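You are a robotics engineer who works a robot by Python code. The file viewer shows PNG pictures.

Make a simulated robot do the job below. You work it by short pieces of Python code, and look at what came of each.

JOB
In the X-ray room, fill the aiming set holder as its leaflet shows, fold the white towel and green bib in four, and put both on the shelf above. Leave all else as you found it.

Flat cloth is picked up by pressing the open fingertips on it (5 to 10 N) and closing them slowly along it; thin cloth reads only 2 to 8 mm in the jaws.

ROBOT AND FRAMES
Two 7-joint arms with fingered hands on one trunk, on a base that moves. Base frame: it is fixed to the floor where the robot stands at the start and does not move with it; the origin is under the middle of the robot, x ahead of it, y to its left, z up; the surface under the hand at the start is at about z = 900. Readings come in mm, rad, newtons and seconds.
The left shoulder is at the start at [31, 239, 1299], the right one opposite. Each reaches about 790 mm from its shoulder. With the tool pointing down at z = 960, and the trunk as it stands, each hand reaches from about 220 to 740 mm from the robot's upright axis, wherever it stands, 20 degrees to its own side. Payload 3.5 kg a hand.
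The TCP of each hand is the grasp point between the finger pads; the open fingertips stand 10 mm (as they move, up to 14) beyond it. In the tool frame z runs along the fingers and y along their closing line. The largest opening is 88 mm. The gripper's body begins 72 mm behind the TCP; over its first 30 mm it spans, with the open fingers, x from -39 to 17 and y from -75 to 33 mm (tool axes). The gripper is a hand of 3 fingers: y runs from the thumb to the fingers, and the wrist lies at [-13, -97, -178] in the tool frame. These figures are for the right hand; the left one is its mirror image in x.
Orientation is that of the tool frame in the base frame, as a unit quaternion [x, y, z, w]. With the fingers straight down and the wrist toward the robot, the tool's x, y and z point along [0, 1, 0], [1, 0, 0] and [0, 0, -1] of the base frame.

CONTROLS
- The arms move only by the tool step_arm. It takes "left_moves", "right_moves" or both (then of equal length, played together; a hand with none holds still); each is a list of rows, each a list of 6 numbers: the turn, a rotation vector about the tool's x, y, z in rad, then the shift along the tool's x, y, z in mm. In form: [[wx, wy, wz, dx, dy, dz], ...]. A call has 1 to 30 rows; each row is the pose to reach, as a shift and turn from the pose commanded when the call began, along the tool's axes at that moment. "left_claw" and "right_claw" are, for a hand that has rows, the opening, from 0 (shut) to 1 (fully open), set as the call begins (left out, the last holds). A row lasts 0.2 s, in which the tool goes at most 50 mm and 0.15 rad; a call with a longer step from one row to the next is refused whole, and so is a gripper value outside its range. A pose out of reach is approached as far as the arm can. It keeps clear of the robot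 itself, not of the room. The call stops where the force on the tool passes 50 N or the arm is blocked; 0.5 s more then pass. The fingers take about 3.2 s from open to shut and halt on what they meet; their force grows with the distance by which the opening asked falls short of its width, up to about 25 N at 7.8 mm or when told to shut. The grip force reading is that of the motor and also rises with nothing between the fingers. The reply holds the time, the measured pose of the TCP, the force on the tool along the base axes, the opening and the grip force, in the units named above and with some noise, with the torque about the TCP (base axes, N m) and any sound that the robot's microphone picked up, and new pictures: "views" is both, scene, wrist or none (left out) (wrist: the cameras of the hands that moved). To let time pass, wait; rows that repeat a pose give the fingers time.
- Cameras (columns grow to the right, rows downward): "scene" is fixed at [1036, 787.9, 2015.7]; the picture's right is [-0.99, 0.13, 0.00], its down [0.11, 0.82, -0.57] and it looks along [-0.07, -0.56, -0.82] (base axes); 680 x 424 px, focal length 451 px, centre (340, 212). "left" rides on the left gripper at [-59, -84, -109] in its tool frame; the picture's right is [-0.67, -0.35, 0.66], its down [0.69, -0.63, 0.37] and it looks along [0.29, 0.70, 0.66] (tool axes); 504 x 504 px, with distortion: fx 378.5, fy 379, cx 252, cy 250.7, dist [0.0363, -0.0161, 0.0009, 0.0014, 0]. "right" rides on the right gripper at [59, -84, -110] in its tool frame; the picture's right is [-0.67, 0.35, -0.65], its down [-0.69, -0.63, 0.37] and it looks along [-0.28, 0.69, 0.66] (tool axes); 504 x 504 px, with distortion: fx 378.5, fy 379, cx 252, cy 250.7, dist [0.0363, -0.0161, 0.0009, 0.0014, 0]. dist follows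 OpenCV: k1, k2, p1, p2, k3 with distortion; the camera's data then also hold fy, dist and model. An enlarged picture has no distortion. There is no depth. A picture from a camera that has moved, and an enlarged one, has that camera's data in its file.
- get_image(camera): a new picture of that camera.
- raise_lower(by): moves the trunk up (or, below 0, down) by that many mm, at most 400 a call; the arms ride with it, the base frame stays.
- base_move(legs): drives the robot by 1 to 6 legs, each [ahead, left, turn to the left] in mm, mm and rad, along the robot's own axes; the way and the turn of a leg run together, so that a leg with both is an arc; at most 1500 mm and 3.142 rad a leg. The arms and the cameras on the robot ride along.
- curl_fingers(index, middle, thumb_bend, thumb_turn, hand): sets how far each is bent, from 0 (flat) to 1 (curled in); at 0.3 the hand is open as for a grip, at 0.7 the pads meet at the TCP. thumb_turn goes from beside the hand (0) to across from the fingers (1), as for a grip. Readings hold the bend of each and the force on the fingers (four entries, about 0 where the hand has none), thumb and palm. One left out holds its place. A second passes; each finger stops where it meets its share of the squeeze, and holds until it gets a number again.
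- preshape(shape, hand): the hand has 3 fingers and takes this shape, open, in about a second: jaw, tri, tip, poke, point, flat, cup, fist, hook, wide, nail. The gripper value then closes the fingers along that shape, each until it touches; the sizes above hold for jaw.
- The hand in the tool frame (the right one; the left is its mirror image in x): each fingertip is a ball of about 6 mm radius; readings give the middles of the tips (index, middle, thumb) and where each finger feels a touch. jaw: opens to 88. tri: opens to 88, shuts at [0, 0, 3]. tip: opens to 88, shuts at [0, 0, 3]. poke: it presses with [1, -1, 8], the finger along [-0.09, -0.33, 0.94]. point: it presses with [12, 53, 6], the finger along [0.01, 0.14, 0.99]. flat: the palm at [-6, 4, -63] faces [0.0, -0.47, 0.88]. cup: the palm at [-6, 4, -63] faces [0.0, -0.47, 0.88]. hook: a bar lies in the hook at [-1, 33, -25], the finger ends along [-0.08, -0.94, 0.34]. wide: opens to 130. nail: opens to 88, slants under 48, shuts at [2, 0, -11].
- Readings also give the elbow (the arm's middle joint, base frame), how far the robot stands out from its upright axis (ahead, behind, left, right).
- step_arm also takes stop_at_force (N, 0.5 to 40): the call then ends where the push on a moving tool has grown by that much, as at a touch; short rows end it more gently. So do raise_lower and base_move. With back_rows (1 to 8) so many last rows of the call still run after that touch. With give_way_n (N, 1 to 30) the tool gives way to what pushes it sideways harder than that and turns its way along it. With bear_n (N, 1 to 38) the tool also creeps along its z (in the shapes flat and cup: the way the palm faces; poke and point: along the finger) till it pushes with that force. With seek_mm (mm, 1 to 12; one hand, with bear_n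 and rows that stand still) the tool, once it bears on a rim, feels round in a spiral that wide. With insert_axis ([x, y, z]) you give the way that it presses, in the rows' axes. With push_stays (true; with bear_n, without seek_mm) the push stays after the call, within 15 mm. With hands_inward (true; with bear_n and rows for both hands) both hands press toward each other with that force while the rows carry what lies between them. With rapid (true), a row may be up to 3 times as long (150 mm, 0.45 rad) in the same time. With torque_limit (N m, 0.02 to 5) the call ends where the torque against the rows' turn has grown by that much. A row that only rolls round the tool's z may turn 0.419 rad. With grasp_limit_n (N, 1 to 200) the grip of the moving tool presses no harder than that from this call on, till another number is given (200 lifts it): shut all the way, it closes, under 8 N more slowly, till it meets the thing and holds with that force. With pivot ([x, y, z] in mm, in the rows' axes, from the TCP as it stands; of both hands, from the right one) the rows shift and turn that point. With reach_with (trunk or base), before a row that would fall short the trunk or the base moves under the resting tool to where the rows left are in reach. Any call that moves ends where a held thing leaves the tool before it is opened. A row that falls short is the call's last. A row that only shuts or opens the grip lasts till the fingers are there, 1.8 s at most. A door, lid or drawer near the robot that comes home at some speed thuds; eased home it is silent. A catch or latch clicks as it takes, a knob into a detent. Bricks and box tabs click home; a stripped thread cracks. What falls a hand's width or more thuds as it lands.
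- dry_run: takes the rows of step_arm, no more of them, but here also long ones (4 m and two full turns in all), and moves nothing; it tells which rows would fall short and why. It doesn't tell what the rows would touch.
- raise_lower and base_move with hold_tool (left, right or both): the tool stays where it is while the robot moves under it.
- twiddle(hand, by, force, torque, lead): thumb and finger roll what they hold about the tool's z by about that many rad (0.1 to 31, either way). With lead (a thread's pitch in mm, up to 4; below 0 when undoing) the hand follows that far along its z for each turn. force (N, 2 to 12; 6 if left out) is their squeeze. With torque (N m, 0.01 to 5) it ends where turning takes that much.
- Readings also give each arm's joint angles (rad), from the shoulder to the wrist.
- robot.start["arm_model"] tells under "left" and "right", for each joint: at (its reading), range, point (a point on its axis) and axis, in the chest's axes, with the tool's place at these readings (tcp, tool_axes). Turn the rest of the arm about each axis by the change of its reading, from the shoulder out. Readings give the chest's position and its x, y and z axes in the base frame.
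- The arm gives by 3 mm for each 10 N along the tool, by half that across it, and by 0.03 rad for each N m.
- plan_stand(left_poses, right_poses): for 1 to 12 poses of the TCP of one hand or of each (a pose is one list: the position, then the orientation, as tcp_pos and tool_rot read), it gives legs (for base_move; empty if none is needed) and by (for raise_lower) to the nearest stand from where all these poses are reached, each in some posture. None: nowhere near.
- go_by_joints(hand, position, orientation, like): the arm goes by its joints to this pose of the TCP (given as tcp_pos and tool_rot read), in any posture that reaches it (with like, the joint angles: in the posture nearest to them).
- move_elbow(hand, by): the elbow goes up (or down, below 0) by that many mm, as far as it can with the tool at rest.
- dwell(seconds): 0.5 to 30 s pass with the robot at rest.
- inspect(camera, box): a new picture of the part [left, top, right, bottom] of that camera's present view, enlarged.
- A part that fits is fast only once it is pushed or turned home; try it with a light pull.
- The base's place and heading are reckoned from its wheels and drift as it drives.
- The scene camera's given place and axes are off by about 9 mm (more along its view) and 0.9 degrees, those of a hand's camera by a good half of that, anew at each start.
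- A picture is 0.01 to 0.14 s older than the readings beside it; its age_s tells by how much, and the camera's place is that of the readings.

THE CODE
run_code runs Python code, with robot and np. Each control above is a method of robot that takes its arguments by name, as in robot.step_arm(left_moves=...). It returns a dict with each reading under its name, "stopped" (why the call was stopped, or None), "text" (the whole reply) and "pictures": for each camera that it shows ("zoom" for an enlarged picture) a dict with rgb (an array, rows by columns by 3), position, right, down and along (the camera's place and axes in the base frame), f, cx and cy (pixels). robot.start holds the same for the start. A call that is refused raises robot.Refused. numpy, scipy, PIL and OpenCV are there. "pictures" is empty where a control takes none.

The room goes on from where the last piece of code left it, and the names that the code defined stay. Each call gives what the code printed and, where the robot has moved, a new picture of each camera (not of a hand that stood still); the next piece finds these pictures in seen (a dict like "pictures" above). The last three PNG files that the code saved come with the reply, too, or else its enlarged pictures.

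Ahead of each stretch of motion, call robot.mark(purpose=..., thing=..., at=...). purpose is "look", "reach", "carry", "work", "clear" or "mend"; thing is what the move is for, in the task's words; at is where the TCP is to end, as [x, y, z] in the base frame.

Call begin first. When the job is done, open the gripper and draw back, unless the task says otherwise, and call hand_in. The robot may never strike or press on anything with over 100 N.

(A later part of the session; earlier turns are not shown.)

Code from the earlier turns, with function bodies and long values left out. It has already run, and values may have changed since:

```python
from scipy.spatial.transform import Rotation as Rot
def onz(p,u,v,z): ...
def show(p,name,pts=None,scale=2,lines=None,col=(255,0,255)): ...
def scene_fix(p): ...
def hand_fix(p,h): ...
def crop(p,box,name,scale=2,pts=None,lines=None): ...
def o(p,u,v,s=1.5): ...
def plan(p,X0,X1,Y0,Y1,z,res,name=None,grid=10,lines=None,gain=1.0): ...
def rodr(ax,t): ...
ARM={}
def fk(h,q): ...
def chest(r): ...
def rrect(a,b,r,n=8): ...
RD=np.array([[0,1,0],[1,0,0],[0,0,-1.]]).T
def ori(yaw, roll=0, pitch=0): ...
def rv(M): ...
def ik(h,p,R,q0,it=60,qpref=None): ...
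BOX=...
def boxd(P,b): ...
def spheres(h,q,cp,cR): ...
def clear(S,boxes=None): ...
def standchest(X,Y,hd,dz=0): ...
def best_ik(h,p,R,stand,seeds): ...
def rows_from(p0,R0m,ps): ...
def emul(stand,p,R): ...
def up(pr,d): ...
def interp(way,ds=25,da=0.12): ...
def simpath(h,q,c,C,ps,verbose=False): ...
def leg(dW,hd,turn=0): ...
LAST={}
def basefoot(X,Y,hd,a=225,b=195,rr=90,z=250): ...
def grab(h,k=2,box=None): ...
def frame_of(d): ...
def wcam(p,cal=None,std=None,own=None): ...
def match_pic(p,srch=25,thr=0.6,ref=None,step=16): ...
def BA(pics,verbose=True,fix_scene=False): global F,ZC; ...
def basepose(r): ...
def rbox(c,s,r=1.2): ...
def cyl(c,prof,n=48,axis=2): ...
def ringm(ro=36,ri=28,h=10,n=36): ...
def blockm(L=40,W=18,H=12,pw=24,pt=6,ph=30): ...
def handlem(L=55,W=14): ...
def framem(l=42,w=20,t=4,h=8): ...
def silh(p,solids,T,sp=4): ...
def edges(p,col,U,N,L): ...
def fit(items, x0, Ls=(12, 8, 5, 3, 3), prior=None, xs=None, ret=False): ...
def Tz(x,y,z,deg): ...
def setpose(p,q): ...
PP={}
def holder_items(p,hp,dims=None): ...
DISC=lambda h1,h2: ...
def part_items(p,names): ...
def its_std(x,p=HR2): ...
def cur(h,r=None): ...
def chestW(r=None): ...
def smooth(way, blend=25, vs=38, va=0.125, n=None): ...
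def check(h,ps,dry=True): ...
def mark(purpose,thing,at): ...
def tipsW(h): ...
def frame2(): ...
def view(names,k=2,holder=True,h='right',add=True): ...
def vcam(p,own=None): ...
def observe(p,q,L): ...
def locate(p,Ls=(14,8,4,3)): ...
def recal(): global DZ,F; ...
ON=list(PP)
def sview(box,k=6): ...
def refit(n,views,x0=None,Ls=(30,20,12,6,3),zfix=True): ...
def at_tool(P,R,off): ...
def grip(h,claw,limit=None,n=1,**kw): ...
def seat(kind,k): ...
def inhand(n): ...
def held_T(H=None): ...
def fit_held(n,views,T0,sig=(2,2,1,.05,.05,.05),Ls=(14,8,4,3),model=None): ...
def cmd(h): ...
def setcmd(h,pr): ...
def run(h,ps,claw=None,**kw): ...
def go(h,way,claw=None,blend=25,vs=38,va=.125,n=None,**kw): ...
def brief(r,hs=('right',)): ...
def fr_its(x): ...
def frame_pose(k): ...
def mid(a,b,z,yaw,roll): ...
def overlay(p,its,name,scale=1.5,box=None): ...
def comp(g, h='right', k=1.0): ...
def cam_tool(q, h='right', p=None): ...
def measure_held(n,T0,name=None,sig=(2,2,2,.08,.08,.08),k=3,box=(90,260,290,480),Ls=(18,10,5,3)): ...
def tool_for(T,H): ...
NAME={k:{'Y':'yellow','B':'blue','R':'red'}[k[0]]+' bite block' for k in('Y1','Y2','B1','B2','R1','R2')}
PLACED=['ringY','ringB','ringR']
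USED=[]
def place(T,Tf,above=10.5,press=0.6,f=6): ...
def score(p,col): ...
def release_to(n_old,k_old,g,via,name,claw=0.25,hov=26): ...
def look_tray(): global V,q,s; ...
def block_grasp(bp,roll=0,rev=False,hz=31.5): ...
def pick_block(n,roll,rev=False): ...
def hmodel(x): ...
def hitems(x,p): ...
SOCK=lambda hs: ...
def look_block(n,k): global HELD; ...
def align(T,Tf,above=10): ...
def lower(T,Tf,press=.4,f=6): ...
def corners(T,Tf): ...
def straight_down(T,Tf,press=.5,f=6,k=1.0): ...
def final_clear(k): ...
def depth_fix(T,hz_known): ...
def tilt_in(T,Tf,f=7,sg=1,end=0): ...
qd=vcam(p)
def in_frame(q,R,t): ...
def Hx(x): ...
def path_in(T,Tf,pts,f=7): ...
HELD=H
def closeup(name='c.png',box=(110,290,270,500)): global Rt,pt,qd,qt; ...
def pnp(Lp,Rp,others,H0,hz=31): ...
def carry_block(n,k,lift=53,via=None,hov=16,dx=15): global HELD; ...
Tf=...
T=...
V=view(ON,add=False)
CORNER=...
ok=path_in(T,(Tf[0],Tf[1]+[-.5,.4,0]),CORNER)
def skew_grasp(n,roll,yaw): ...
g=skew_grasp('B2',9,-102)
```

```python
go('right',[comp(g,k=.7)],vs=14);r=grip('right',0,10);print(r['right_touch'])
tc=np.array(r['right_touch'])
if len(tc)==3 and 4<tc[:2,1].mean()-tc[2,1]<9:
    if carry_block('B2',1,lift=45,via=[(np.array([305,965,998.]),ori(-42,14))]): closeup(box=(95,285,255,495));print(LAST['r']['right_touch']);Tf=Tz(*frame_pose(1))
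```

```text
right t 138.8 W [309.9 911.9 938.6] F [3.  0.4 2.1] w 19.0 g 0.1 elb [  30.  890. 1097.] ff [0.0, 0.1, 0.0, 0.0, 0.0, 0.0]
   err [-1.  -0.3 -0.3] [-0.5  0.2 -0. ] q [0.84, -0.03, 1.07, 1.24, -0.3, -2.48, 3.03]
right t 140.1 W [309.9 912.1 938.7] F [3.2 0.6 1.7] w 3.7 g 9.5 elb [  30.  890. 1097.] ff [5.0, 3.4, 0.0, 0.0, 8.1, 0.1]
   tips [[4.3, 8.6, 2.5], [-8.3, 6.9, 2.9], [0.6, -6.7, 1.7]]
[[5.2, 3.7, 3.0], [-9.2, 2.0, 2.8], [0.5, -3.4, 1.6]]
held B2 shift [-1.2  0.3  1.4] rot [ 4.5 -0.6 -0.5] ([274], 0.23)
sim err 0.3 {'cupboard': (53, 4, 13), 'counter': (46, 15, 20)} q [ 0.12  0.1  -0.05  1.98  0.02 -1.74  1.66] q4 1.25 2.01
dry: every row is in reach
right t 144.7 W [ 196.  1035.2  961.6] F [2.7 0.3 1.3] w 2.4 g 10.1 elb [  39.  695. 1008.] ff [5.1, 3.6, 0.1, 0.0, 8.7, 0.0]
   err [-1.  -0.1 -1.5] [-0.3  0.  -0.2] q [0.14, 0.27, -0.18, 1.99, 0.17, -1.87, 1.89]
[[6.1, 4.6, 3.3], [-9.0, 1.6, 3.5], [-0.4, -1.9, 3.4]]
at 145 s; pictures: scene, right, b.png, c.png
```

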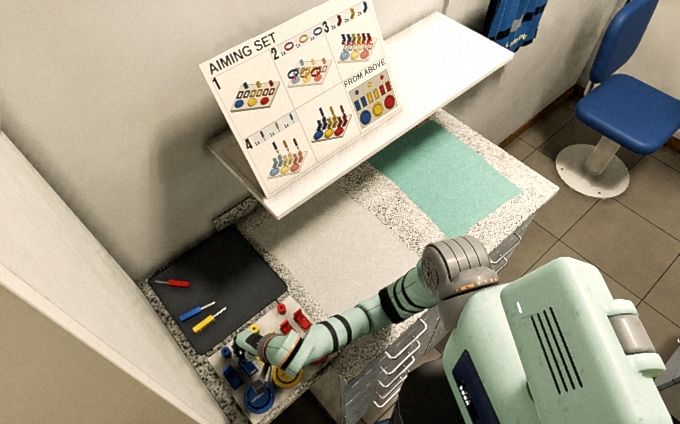

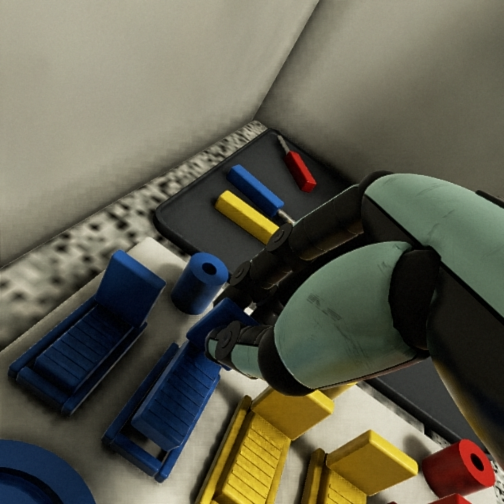

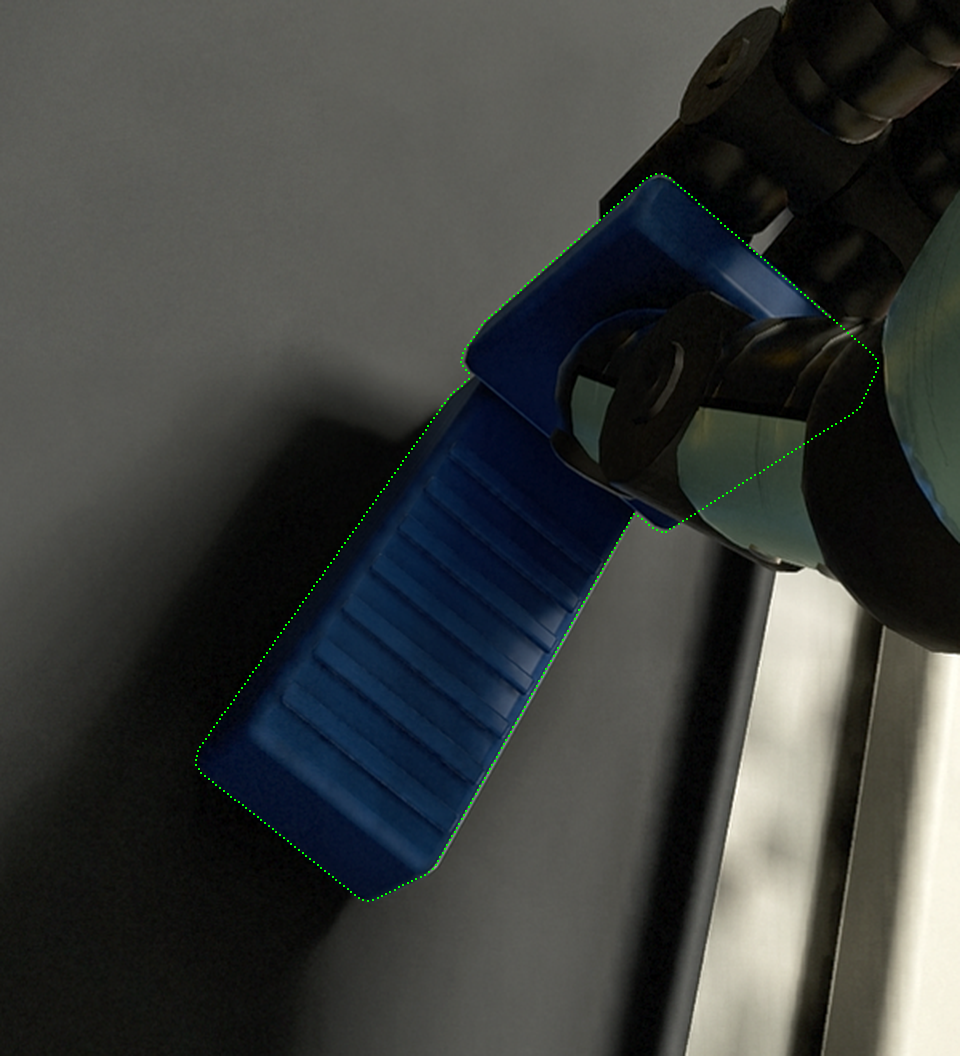

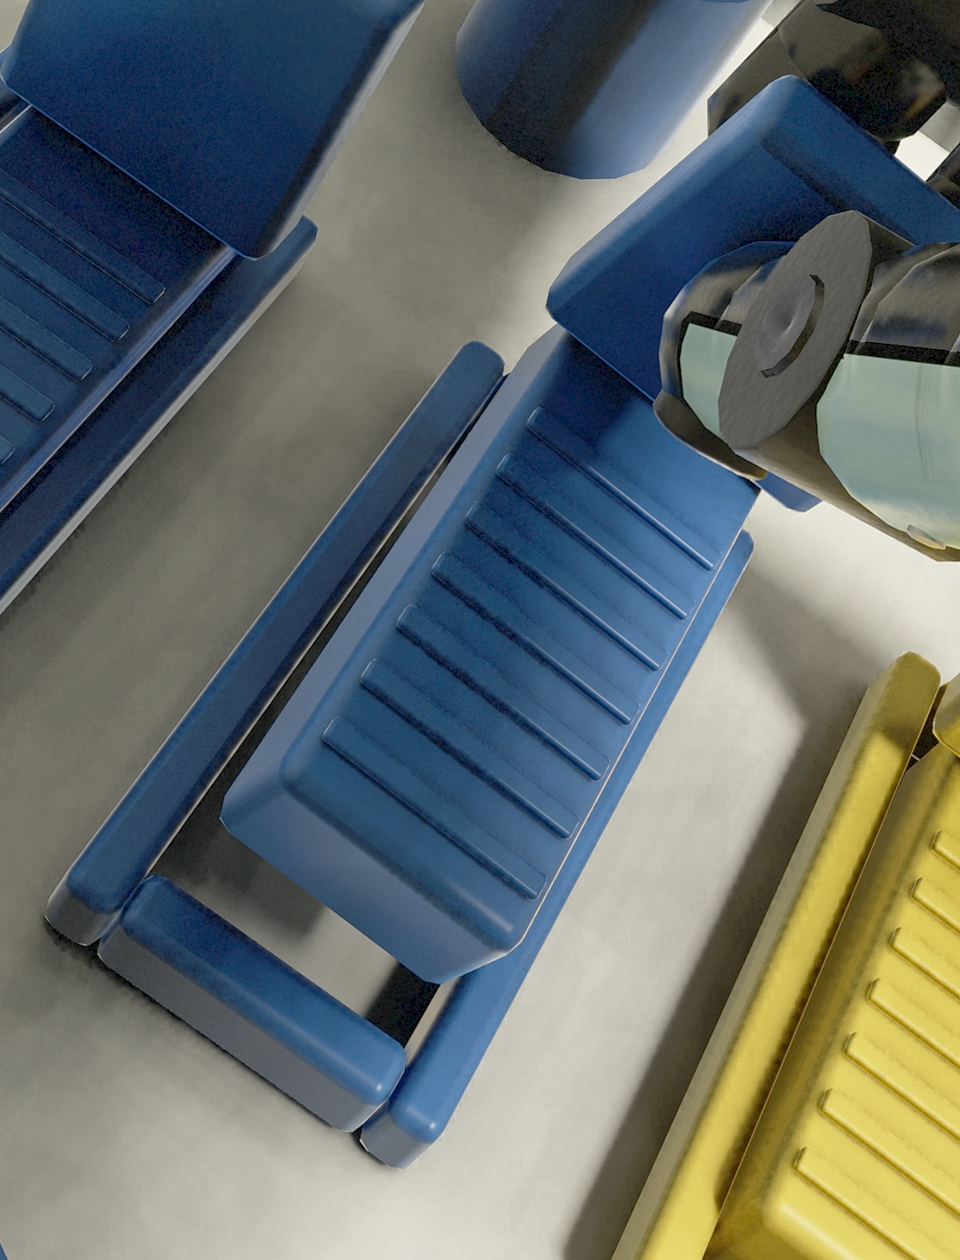

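```python
H,T=pnp([(329,728),(366,671),(402,616),(437,564),(470,514),(502,464),(533,418)],[(541,886),(574,826),(605,769),(634,713),(663,659),(691,609),(717,560)],[(226,822),(440,978),(792,78),(552,302)],HELD,hz=30.6)
print('frame corners',[onz(qd,*uv,919.6)-Tf[1] for uv in [(152,877),(404,1052),(470,343),(70,885),(425,1138),(752,537)]])
```

```text
0.6839142973827687 in-hand change [-0.2  0.2  0.4] [-1.   0.1 -1.9] pinch [17.5  2.2 31. ] block [ 183.3 1038.2  925.9] [ 7.7 -6.4  1.9]
corners [ 20.1  10.3  17.5  20.8  -7.6  15.1 -19.7   9.3  13.  -18.9  -8.6  10.6] margin 0.05
frame corners [array([-21.8,   9.9,   7.8]), array([-21.6,  -9. ,   7.8]), array([23.7, 13.9,  7.8]), array([-24.9,  13.7,   7.8]), array([-24.9, -12.6,   7.8]), array([ 24.3, -12.8,   7.8])]
at 145 s; pictures: none, as the robot has not moved
```

```python
ok=path_in(T,(Tf[0],Tf[1]+[-.5,.4,0]),[(1,1.1,12.5,8,-6)]+CORNER[1:]);print(ok)
```

```text
right t 147.0 W [ 199.3 1039.2  946.5] F [ 2.   0.3 -0.1] w 2.4 g 10.0 elb [  31.  730. 1010.] ff [5.2, 3.6, 0.0, 0.0, 8.7, 0.1]
   err [-0.6  0.  -0.6] [-0.1 -0.2 -0.2] q [0.23, 0.2, -0.1, 1.87, 0.28, -2.02, 1.85]
True
at 147 s; pictures: scene, right, c.png
```

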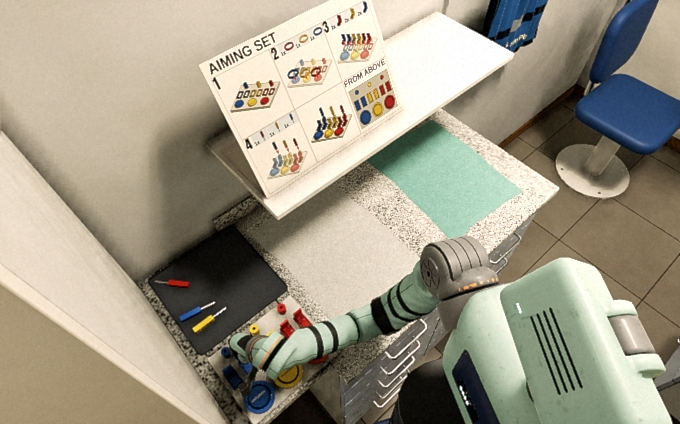

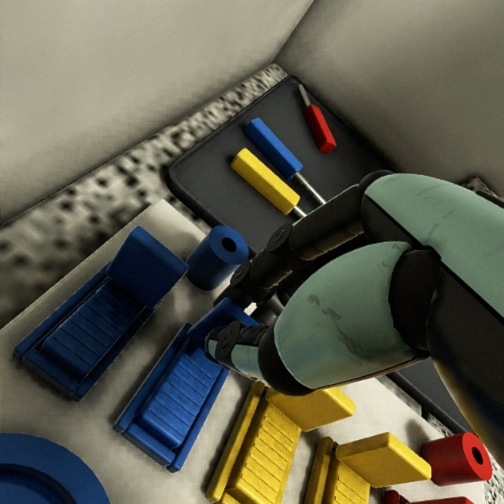

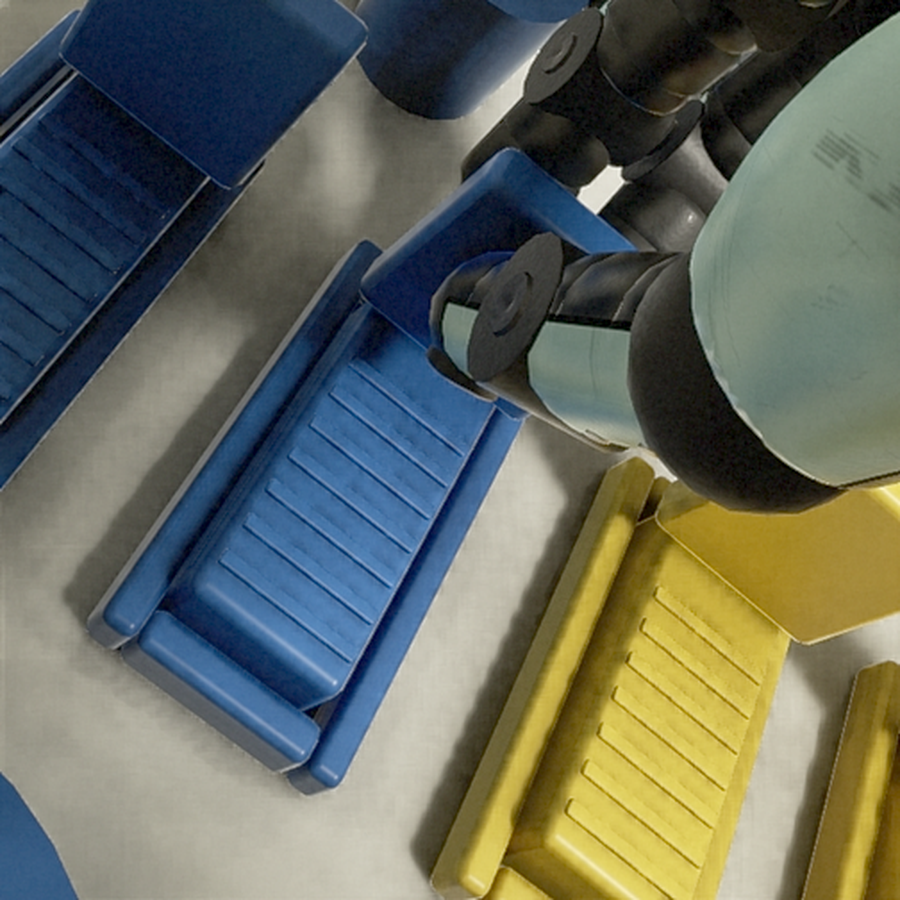

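```python
BOX['plates']=([196,855,912],[204,1093,954]);BOX['sockets']=([230,878,912],[253,1070,940]);BOX['tray']=([282,834,900],[560,1113,913]);BOX['blocks']=([158,855,912],[204,1093,925])
ZT=904.5
def rod_grasp(rp,s,yaw,roll,zc=None):
    d=np.array([np.cos(np.radians(rp[3])),np.sin(np.radians(rp[3])),0]);P=np.r_[rp[:2],0]+d*(27.5-s)
    R=ori(yaw,roll);tips_=np.array([[5.3,10,3.8],[-9.3,10,3.0],[0.2,-10,2.5]])@R.T
    P[2]=ZT+6.2-tips_[:,2].min();c_=R@[-1,-.5,3];P[:2]-=c_[:2];return P,R
def ins_pose(k,yaw,phi,s,dz=0):
    P=seat('sock',k)+[0,0,-27.7+40+s+dz];return at_tool(P,ori(yaw,90-phi),[-1,-.5,3])
p,R=cmd('right');c,C=chestW();q0=np.array(LAST['r']['right_joint angles'])
def simway(way,q=None,lab=''):
    ps=smooth(way);q,e,w,Q=simpath('right',q0 if q is None else q,c,C,ps)
    m=np.minimum(Q-ARM['right']['rng'][:,0],ARM['right']['rng'][:,1]-Q).min(0)
    with np.printoptions(precision=2): print(lab,e,{k:v for k,v in w.items() if v[0]<35},'margins',m,'elbow',spheres('right',q,c,C)[15,:3].round())
    return q
g1=rod_grasp(PP['rodB'],22,-2,18)
rp2=np.array([405,1035,911.5,-55.]);g1b=rod_grasp(rp2,22,43.5,18);g2=rod_grasp(rp2,38,35,-15)
q1=simway([(p,R),(p+[0,0,30],R),up(g1,60),g1,up(g1,5),up(g1b,5),g1b,g2],lab='pick')
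for k in range(3):
    for yaw in (0,20,40,60):
        f=ins_pose(k,yaw,15,38)
        simway([g2,up(g2,50),(f[0]+[45,0,50],ori(yaw,60)),up(f,42),f],q1,lab=f'ins {k} {yaw}')
```

```text
pick 0.3 {'cupboard': (19, 4, 6)} margins [1.4  0.59 2.28 0.62 1.68 0.8  1.17] elbow [ 173.  761. 1114.]
ins 0 0 0.3 {'counter': (33, 18, 16), 'plates': (18, 0, 16)} margins [1.08 0.55 2.3  0.54 2.15 1.33 1.22] elbow [-15. 644. 995.]
ins 0 20 0.4 {'plates': (17, 3, 15), 'sockets': (32, 0, 15)} margins [1.1  0.77 2.3  0.67 1.73 1.34 1.74] elbow [  51.  621. 1015.]
ins 0 40 0.3 {'shelf': (32, 21, 6)} margins [1.25 0.77 2.2  0.92 1.07 1.34 1.99] elbow [  71.  665. 1019.]
ins 0 60 0.3 {'shelf': (25, 21, 7)} margins [1.45 0.89 2.21 1.08 0.73 1.35 2.  ] elbow [ 123.  709. 1052.]
ins 1 0 0.4 {'plates': (18, 0, 16)} margins [0.85 0.58 2.25 0.38 2.11 1.32 1.34] elbow [ -37.  575. 1005.]
ins 1 20 0.4 {'shelf': (10, 3, 8), 'plates': (27, 0, 15)} margins [0.89 0.77 2.18 0.54 1.41 1.33 1.79] elbow [  19.  562. 1020.]
ins 1 40 0.4 {'shelf': (4, 3, 8), 'leaflet': (30, 3, 8)} margins [1.05 0.79 2.1  0.79 0.92 1.33 1.98] elbow [  53.  603. 1019.]
ins 1 60 0.3 {'shelf': (4, 3, 9), 'leaflet': (29, 3, 9)} margins [1.23 0.95 2.16 1.04 0.58 1.31 2.  ] elbow [ 113.  637. 1045.]
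ins 2 0 0.3 {'shelf': (16, 3, 7)} margins [0.63 0.63 2.11 0.29 2.07 1.31 1.47] elbow [ -54.  507. 1035.]
ins 2 20 0.3 {'shelf': (-3, 3, 7)} margins [0.72 0.69 2.03 0.48 1.09 1.32 1.83] elbow [ -22.  524. 1028.]
ins 2 40 0.4 {'shelf': (-8, 3, 7), 'leaflet': (16, 3, 7)} margins [0.86 0.82 1.98 0.73 0.72 1.32 1.98] elbow [  34.  547. 1031.]
ins 2 60 0.3 {'shelf': (-12, 3, 7), 'leaflet': (12, 3, 8)} margins [1.01 1.01 2.06 0.95 0.41 1.23 2.  ] elbow [ 101.  573. 1053.]
at 147 s; pictures: none, as the robot has not moved
```

```python
RN={'rodB':'blue rod','rodY':'yellow rod','rodR':'red rod'}
PP['B2']=frame_pose(1);PLACED.append('B2');USED.append(1)
g1=rod_grasp(PP['rodB'],22,-5,19)
p,R=cmd('right');mark('clear',NAME['B2'],p+[0,0,30]);grip('right',0.22)
go('right',[(p+[0,0,24],R)],vs=20)
way=[(p+[30,5,36],R),(np.array([340,1060,975.]),g1[1]),up(g1,26)]
ps=smooth([cmd('right')]+way,blend=20)
if check('right',ps)>8:
    mark('reach','blue rod',g1[0]);run('right',ps,claw=0.33);look_tray()
```

```text
right t 148.4 W [ 199.1 1039.4  946.4] F [ 2.1  0.2 -0.1] w 18.9 g 0.1 elb [  31.  730. 1010.] ff [0.0, 0.0, 0.2, 0.0, 0.0, 0.1]
   tips [[4.8, 14.5, 2.6], [-8.5, 15.8, 2.8], [0.5, -16.2, 2.7]]
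right t 149.5 W [ 199.5 1039.2  970.5] F [ 3.8  0.6 -1.4] w 19.2 g 0.1 elb [  40.  736. 1014.] ff [0.1, 0.0, 0.1, 0.1, 0.0, 0.0]
   err [-0.4 -0.  -0.6] [-0.1 -0.2 -0.2] q [0.26, 0.22, -0.09, 1.92, 0.36, -2.13, 1.89]
sim err 0.1 {'cupboard': (16, 4, 6), 'plates': (59, 9, 0)} q [ 0.5   0.54  0.02  1.23  0.43 -1.45  1.75] q4 1.23 1.9
dry: every row is in reach
right t 151.4 W [ 392.6 1067.7  941.8] F [0.6 2.2 0.3] w 28.2 g 0.0 elb [ 139.  761. 1080.] ff [0.0, 0.1, 0.0, 0.0, 0.0, 0.0]
   err [ 0.5 -0.3 -0.8] [-0.4 -0.   0. ] q [0.5, 0.52, 0.04, 1.24, 0.41, -1.47, 1.73]
locate n 236 med 0.46 true-told TCP [0.1 0.4 0.2] rot [-0.8  0.2 -0. ]
clear (18, 'cupboard', 4)
at 151 s; pictures: scene, right, a.png, b.png
```

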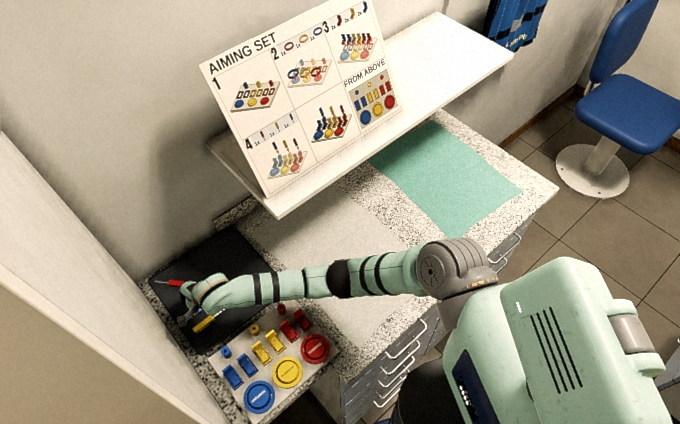

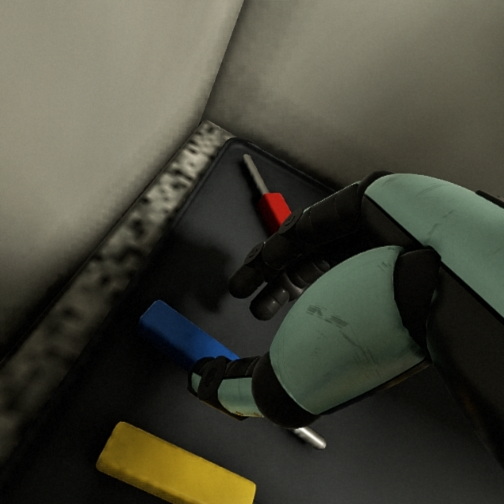

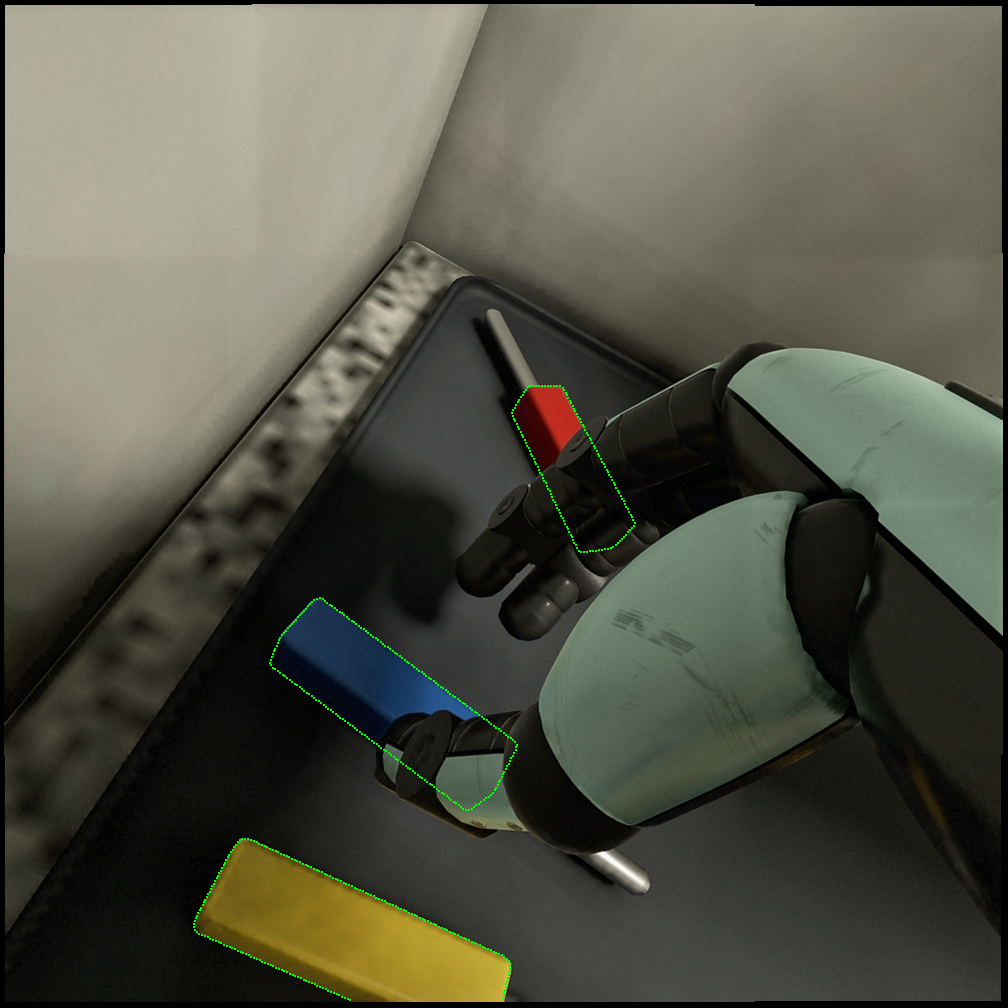

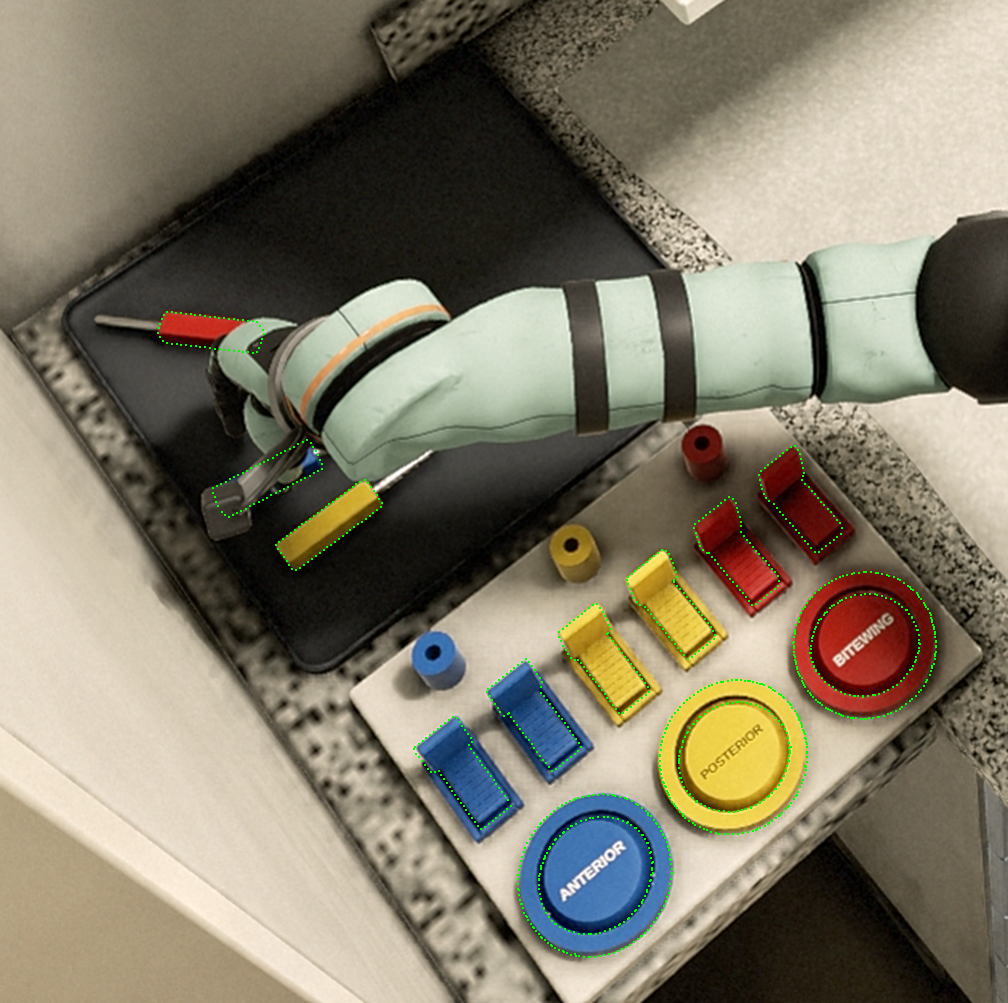

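```python
print(cur('right'))
print(BOX)
```

```text
(array([ 392.6, 1067.7,  941.8]), array([[ 0.1,  1. ,  0. ],
       [ 0.9, -0.1,  0.3],
       [ 0.3,  0. , -0.9]]))
{'cupboard': ([-7, 1137, 0], [600, 1230, 2100]), 'wall': ([575, -900, 0], [700, 1800, 2500]), 'shelf': ([289, 0, 1207], [600, 822, 1229]), 'leaflet': ([335, 390, 1229], [560, 810, 1530]), 'counter': ([0, 0, 0], [600, 881, 901]), 'nook': ([55, 881, 860], [600, 1135, 901]), 'splash': ([563, 0, 900], [600, 881, 980]), 'holder': ([65, 847, 900], [266, 1103, 913]), 'plates': ([196, 855, 912], [204, 1093, 954]), 'sockets': ([230, 878, 912], [253, 1070, 940]), 'tray': ([282, 834, 900], [560, 1113, 913]), 'blocks': ([158, 855, 912], [204, 1093, 925])}
at 151 s; pictures: none, as the robot has not moved
```

```python
s=sview([135,215,345,424],3);overlay(s,part_items(None,list(PP)),'b.png',1.6)
p=robot.get_image(camera='scene')['pictures']['scene'];show(p,'a.png')
p=robot.get_image(camera='right')['pictures']['right'];show(p,'c.png')
```

```text
at 151 s; pictures: b.png, a.png, c.png
```

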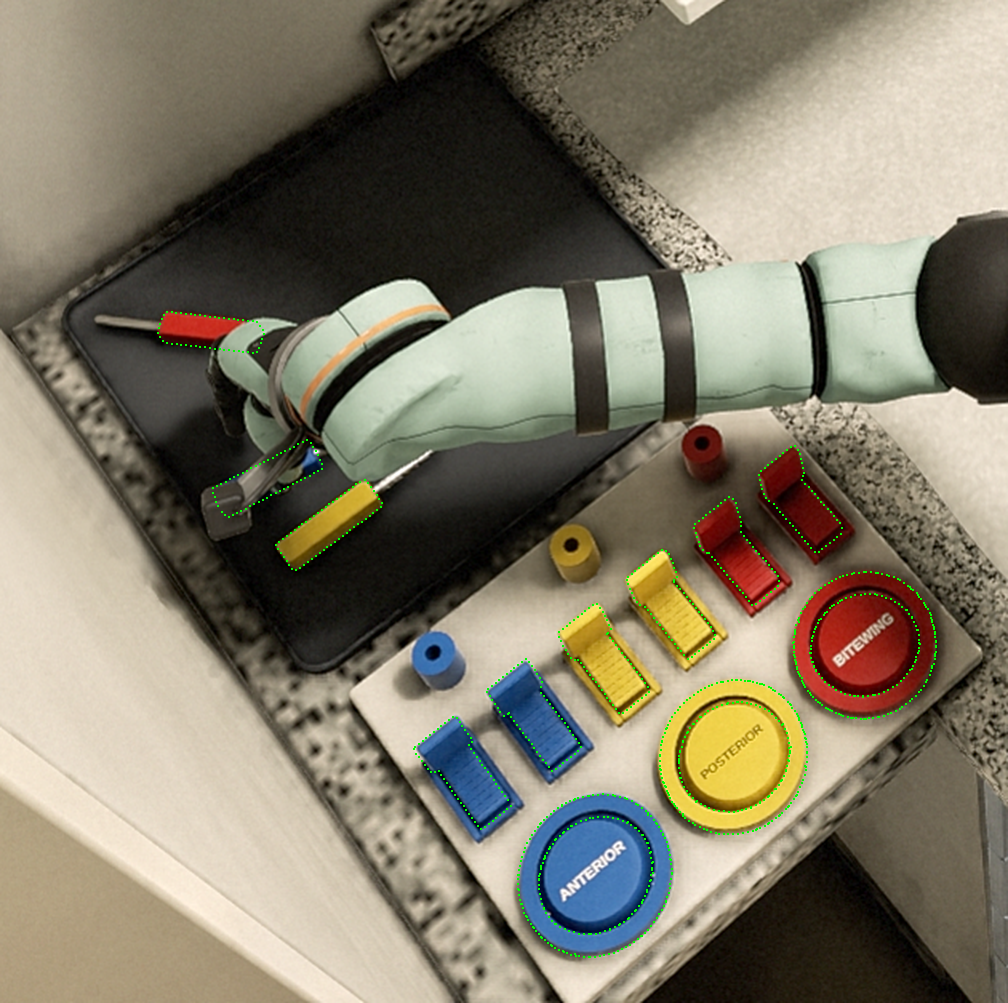

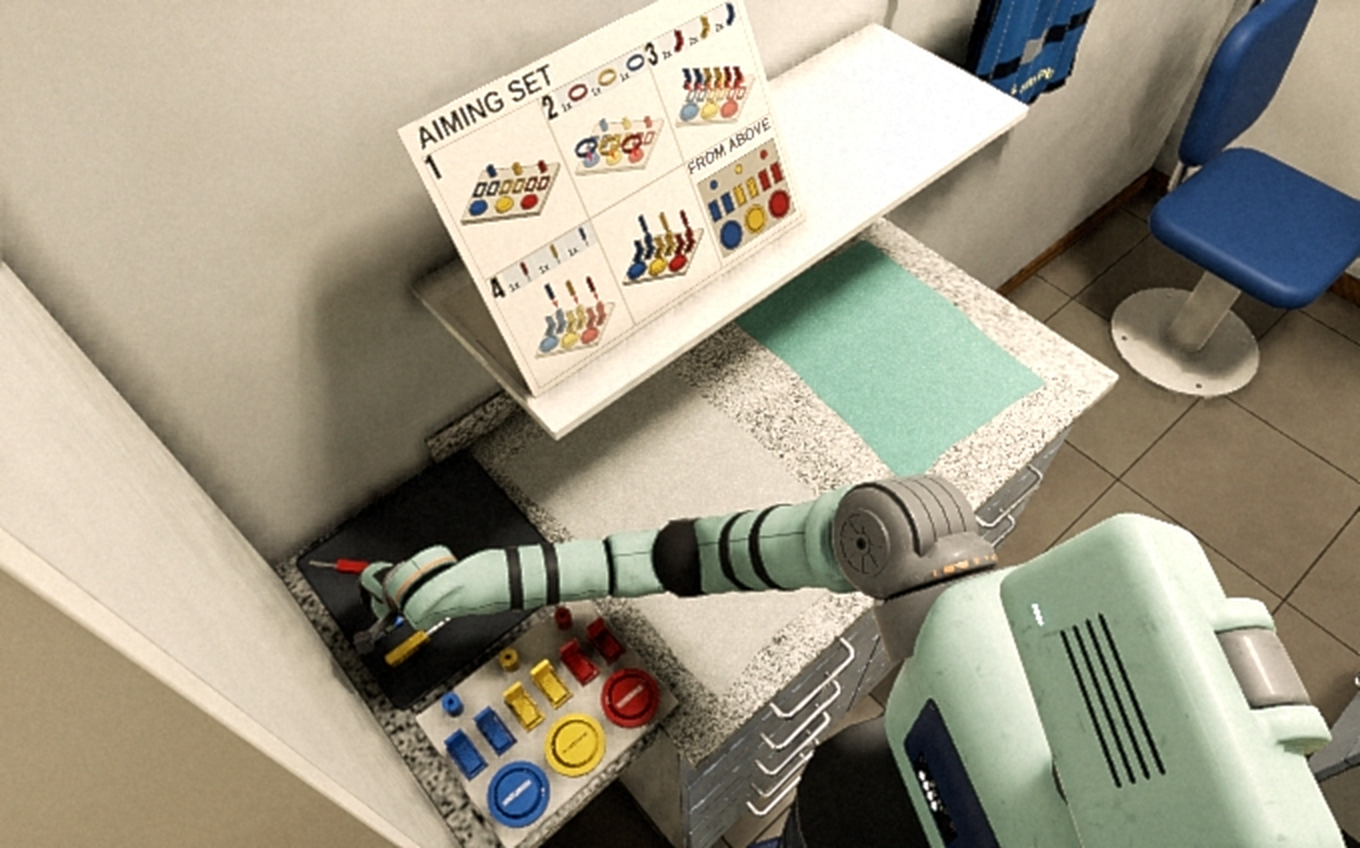

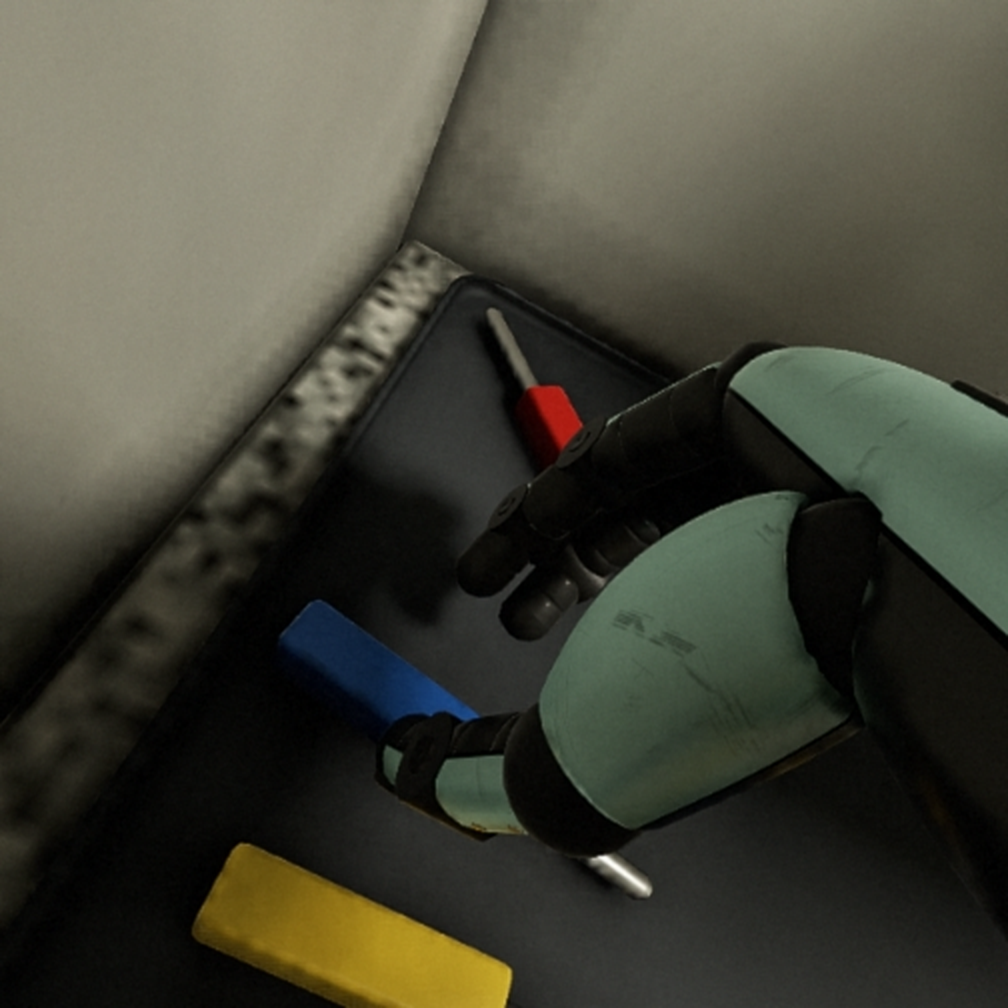

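```python
g1=rod_grasp(PP['rodB'],22,-5,19);print(g1[0])
r=go('right',[comp(g1,k=.7)],vs=14)
print(tipsW('right'))
if not r['stopped'] and np.linalg.norm(cur('right')[0]-g1[0])<2.5:
    r=grip('right',0,10);print(r['right_touch'] if 'right_touch' in r else '')
    print(tipsW('right'))
closeup('c.png',(100,260,380,500))
```

```text
[ 392.1 1068.   916.6]
right t 152.7 W [ 391.8 1067.6  917.4] F [2.  2.9 2.2] w 28.6 g 0.0 elb [ 136.  760. 1077.] ff [0.1, 2.1, 0.1, 0.0, 0.1, 0.0]
   err [ 0.1 -0.6  0.3] [-0.1 -0.1  0. ] q [0.49, 0.52, 0.02, 1.18, 0.37, -1.37, 1.73]
[[ 412.1 1070.8  916.4]
 [ 412.  1058.4  912.3]
 [ 370.9 1070.5  915.3]]
right t 154.2 W [ 392.4 1067.2  917.4] F [2.7 1.7 1.9] w 10.5 g 10.3 elb [ 136.  760. 1077.] ff [5.1, 4.3, 0.1, 0.0, 7.6, 0.0]
   tips [[5.0, 11.3, 2.8], [-9.2, 11.2, 2.5], [0.4, -10.4, 2.2]]
[[6.6, 8.7, 2.4], [-10.0, 8.2, 5.9], [0.0, -6.6, 1.8]]
[[ 404.2 1071.8  916.4]
 [ 402.9 1058.4  912. ]
 [ 382.1 1069.2  915.4]]
at 154 s; pictures: scene, right, c.png
```

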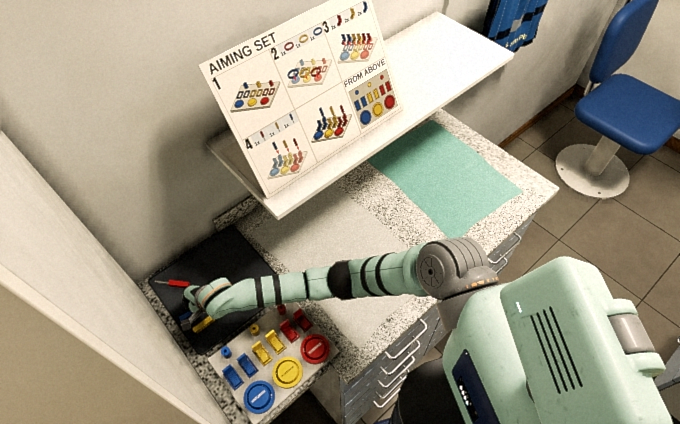

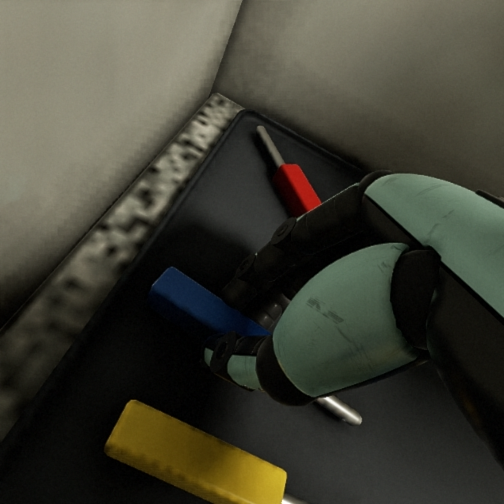

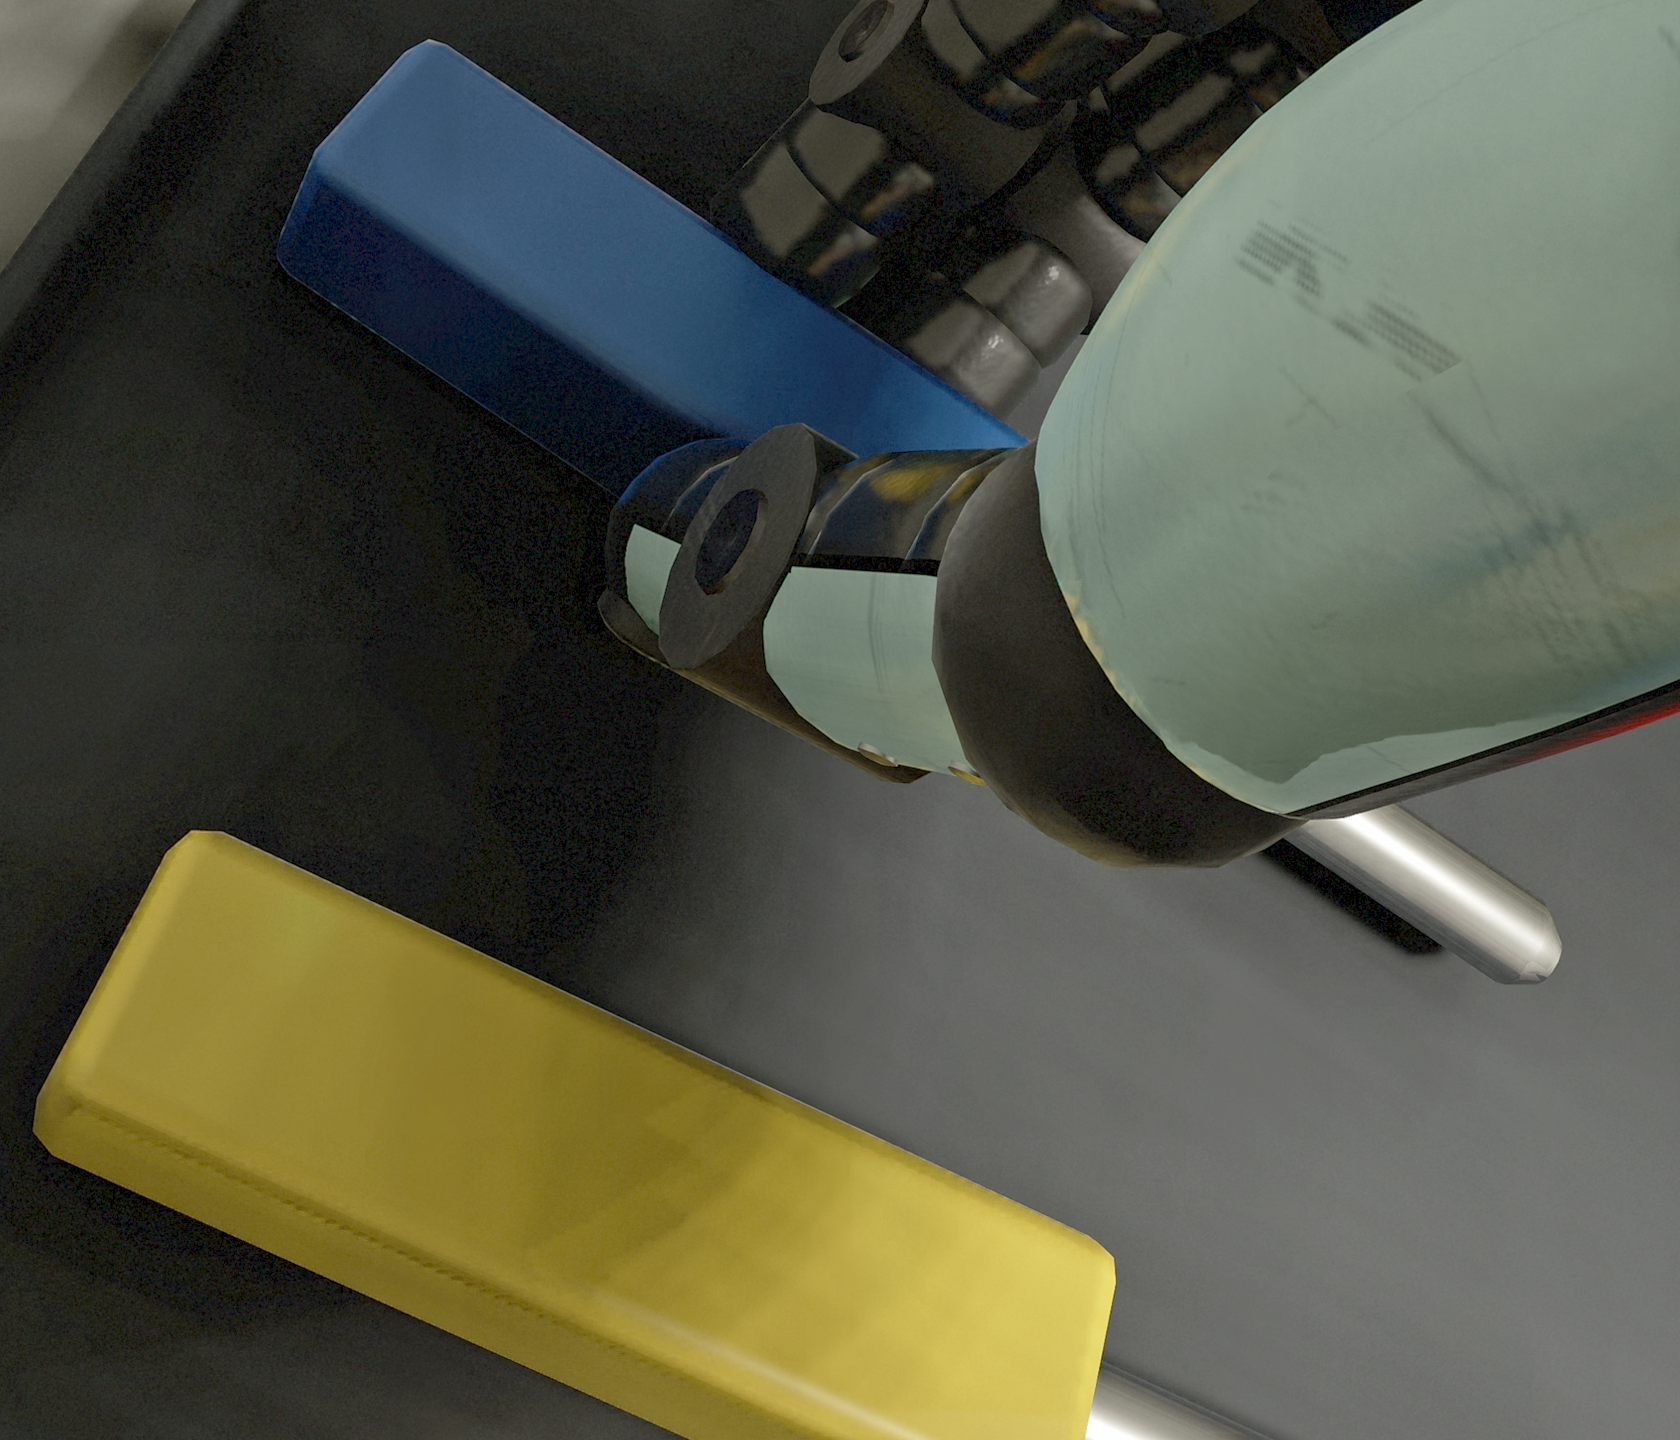

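```python
A_=onz(qd,1545,960,911.3);B_=onz(qd,378,100,918.0);print(A_,B_,np.linalg.norm((A_-B_)[:2]),np.degrees(np.arctan2(*(A_-B_)[1::-1])))
x=refit('rodB',[qd])
overlay(qd,part_items(None,['rodB','rodY']),'a.png',.7)
H1=inhand('rodB')
rp2=np.array([405,1035,911.5,-55.])
g1b=tool_for(Tz(rp2[0],rp2[1],PP['rodB'][2]+.3,rp2[3]),H1);print(g1b[0],Rot.from_matrix(g1b[1]@RD.T).as_euler('ZXY',degrees=True))
g2=rod_grasp(rp2,38,35,-15);print(g2[0])
c0=cmd('right')
ps=smooth([c0,up(c0,6),up(g1b,6),g1b],6,25,.12);print(len(ps));check('right',ps)
c,C=chestW();q0=np.array(LAST['r']['right_joint angles'])
q=simway([c0,up(c0,6),up(g1b,6),g1b],lab='turn')
q=simway([g1b,g2],q,'regrip')
I=ins_pose(0,37,15,38);print(I[0])
q=simway([g2,up(g2,40),(np.array([340,1030,1050.]),ori(37,35)),up(I,45)],q,'lift')
q=simway([up(I,45),I],q,'ins')
```

```text
[ 383.9 1006.9  911.3] [ 398. 1100.  918.] 94.15322581514268 -98.61860735047729
rodB [ 392.6 1073.5  911.1 -100.5] -> [ 395.  1074.   910.   -98.6] ([282], 0.23)
[ 407.8 1028.3  917.7] [38.5 19.2  0. ]
[ 398.4 1045.3  915.7]
9
sim err 0.2 {'cupboard': (19, 4, 0), 'nook': (50, 9, 8), 'plates': (59, 18, 0), 'tray': (38, 9, 8)} q [ 0.4   0.8  -0.05  1.06  1.19 -0.97  0.55] q4 1.06 1.22
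dry: every row is in reach
turn 0.2 {'cupboard': (21, 4, 0)} margins [1.54 0.93 2.51 1.02 1.67 1.5  1.31] elbow [ 186.  700. 1113.]
regrip 0.0 {} margins [1.56 1.11 2.25 1.04 1.72 1.5  1.99] elbow [ 176.  760. 1117.]
[ 243.6 1056.6  991.5]
lift 0.4 {'shelf': (3, 22, 7), 'leaflet': (32, 3, 8)} margins [1.22 0.82 2.23 0.85 1.21 1.36 1.97] elbow [  79.  650. 1024.]
ins 0.0 {'plates': (34, 22, 2)} margins [1.22 0.76 2.22 0.9  1.13 1.9  2.4 ] elbow [  65.  659. 1017.]
at 154 s; pictures: scene, a.png
```

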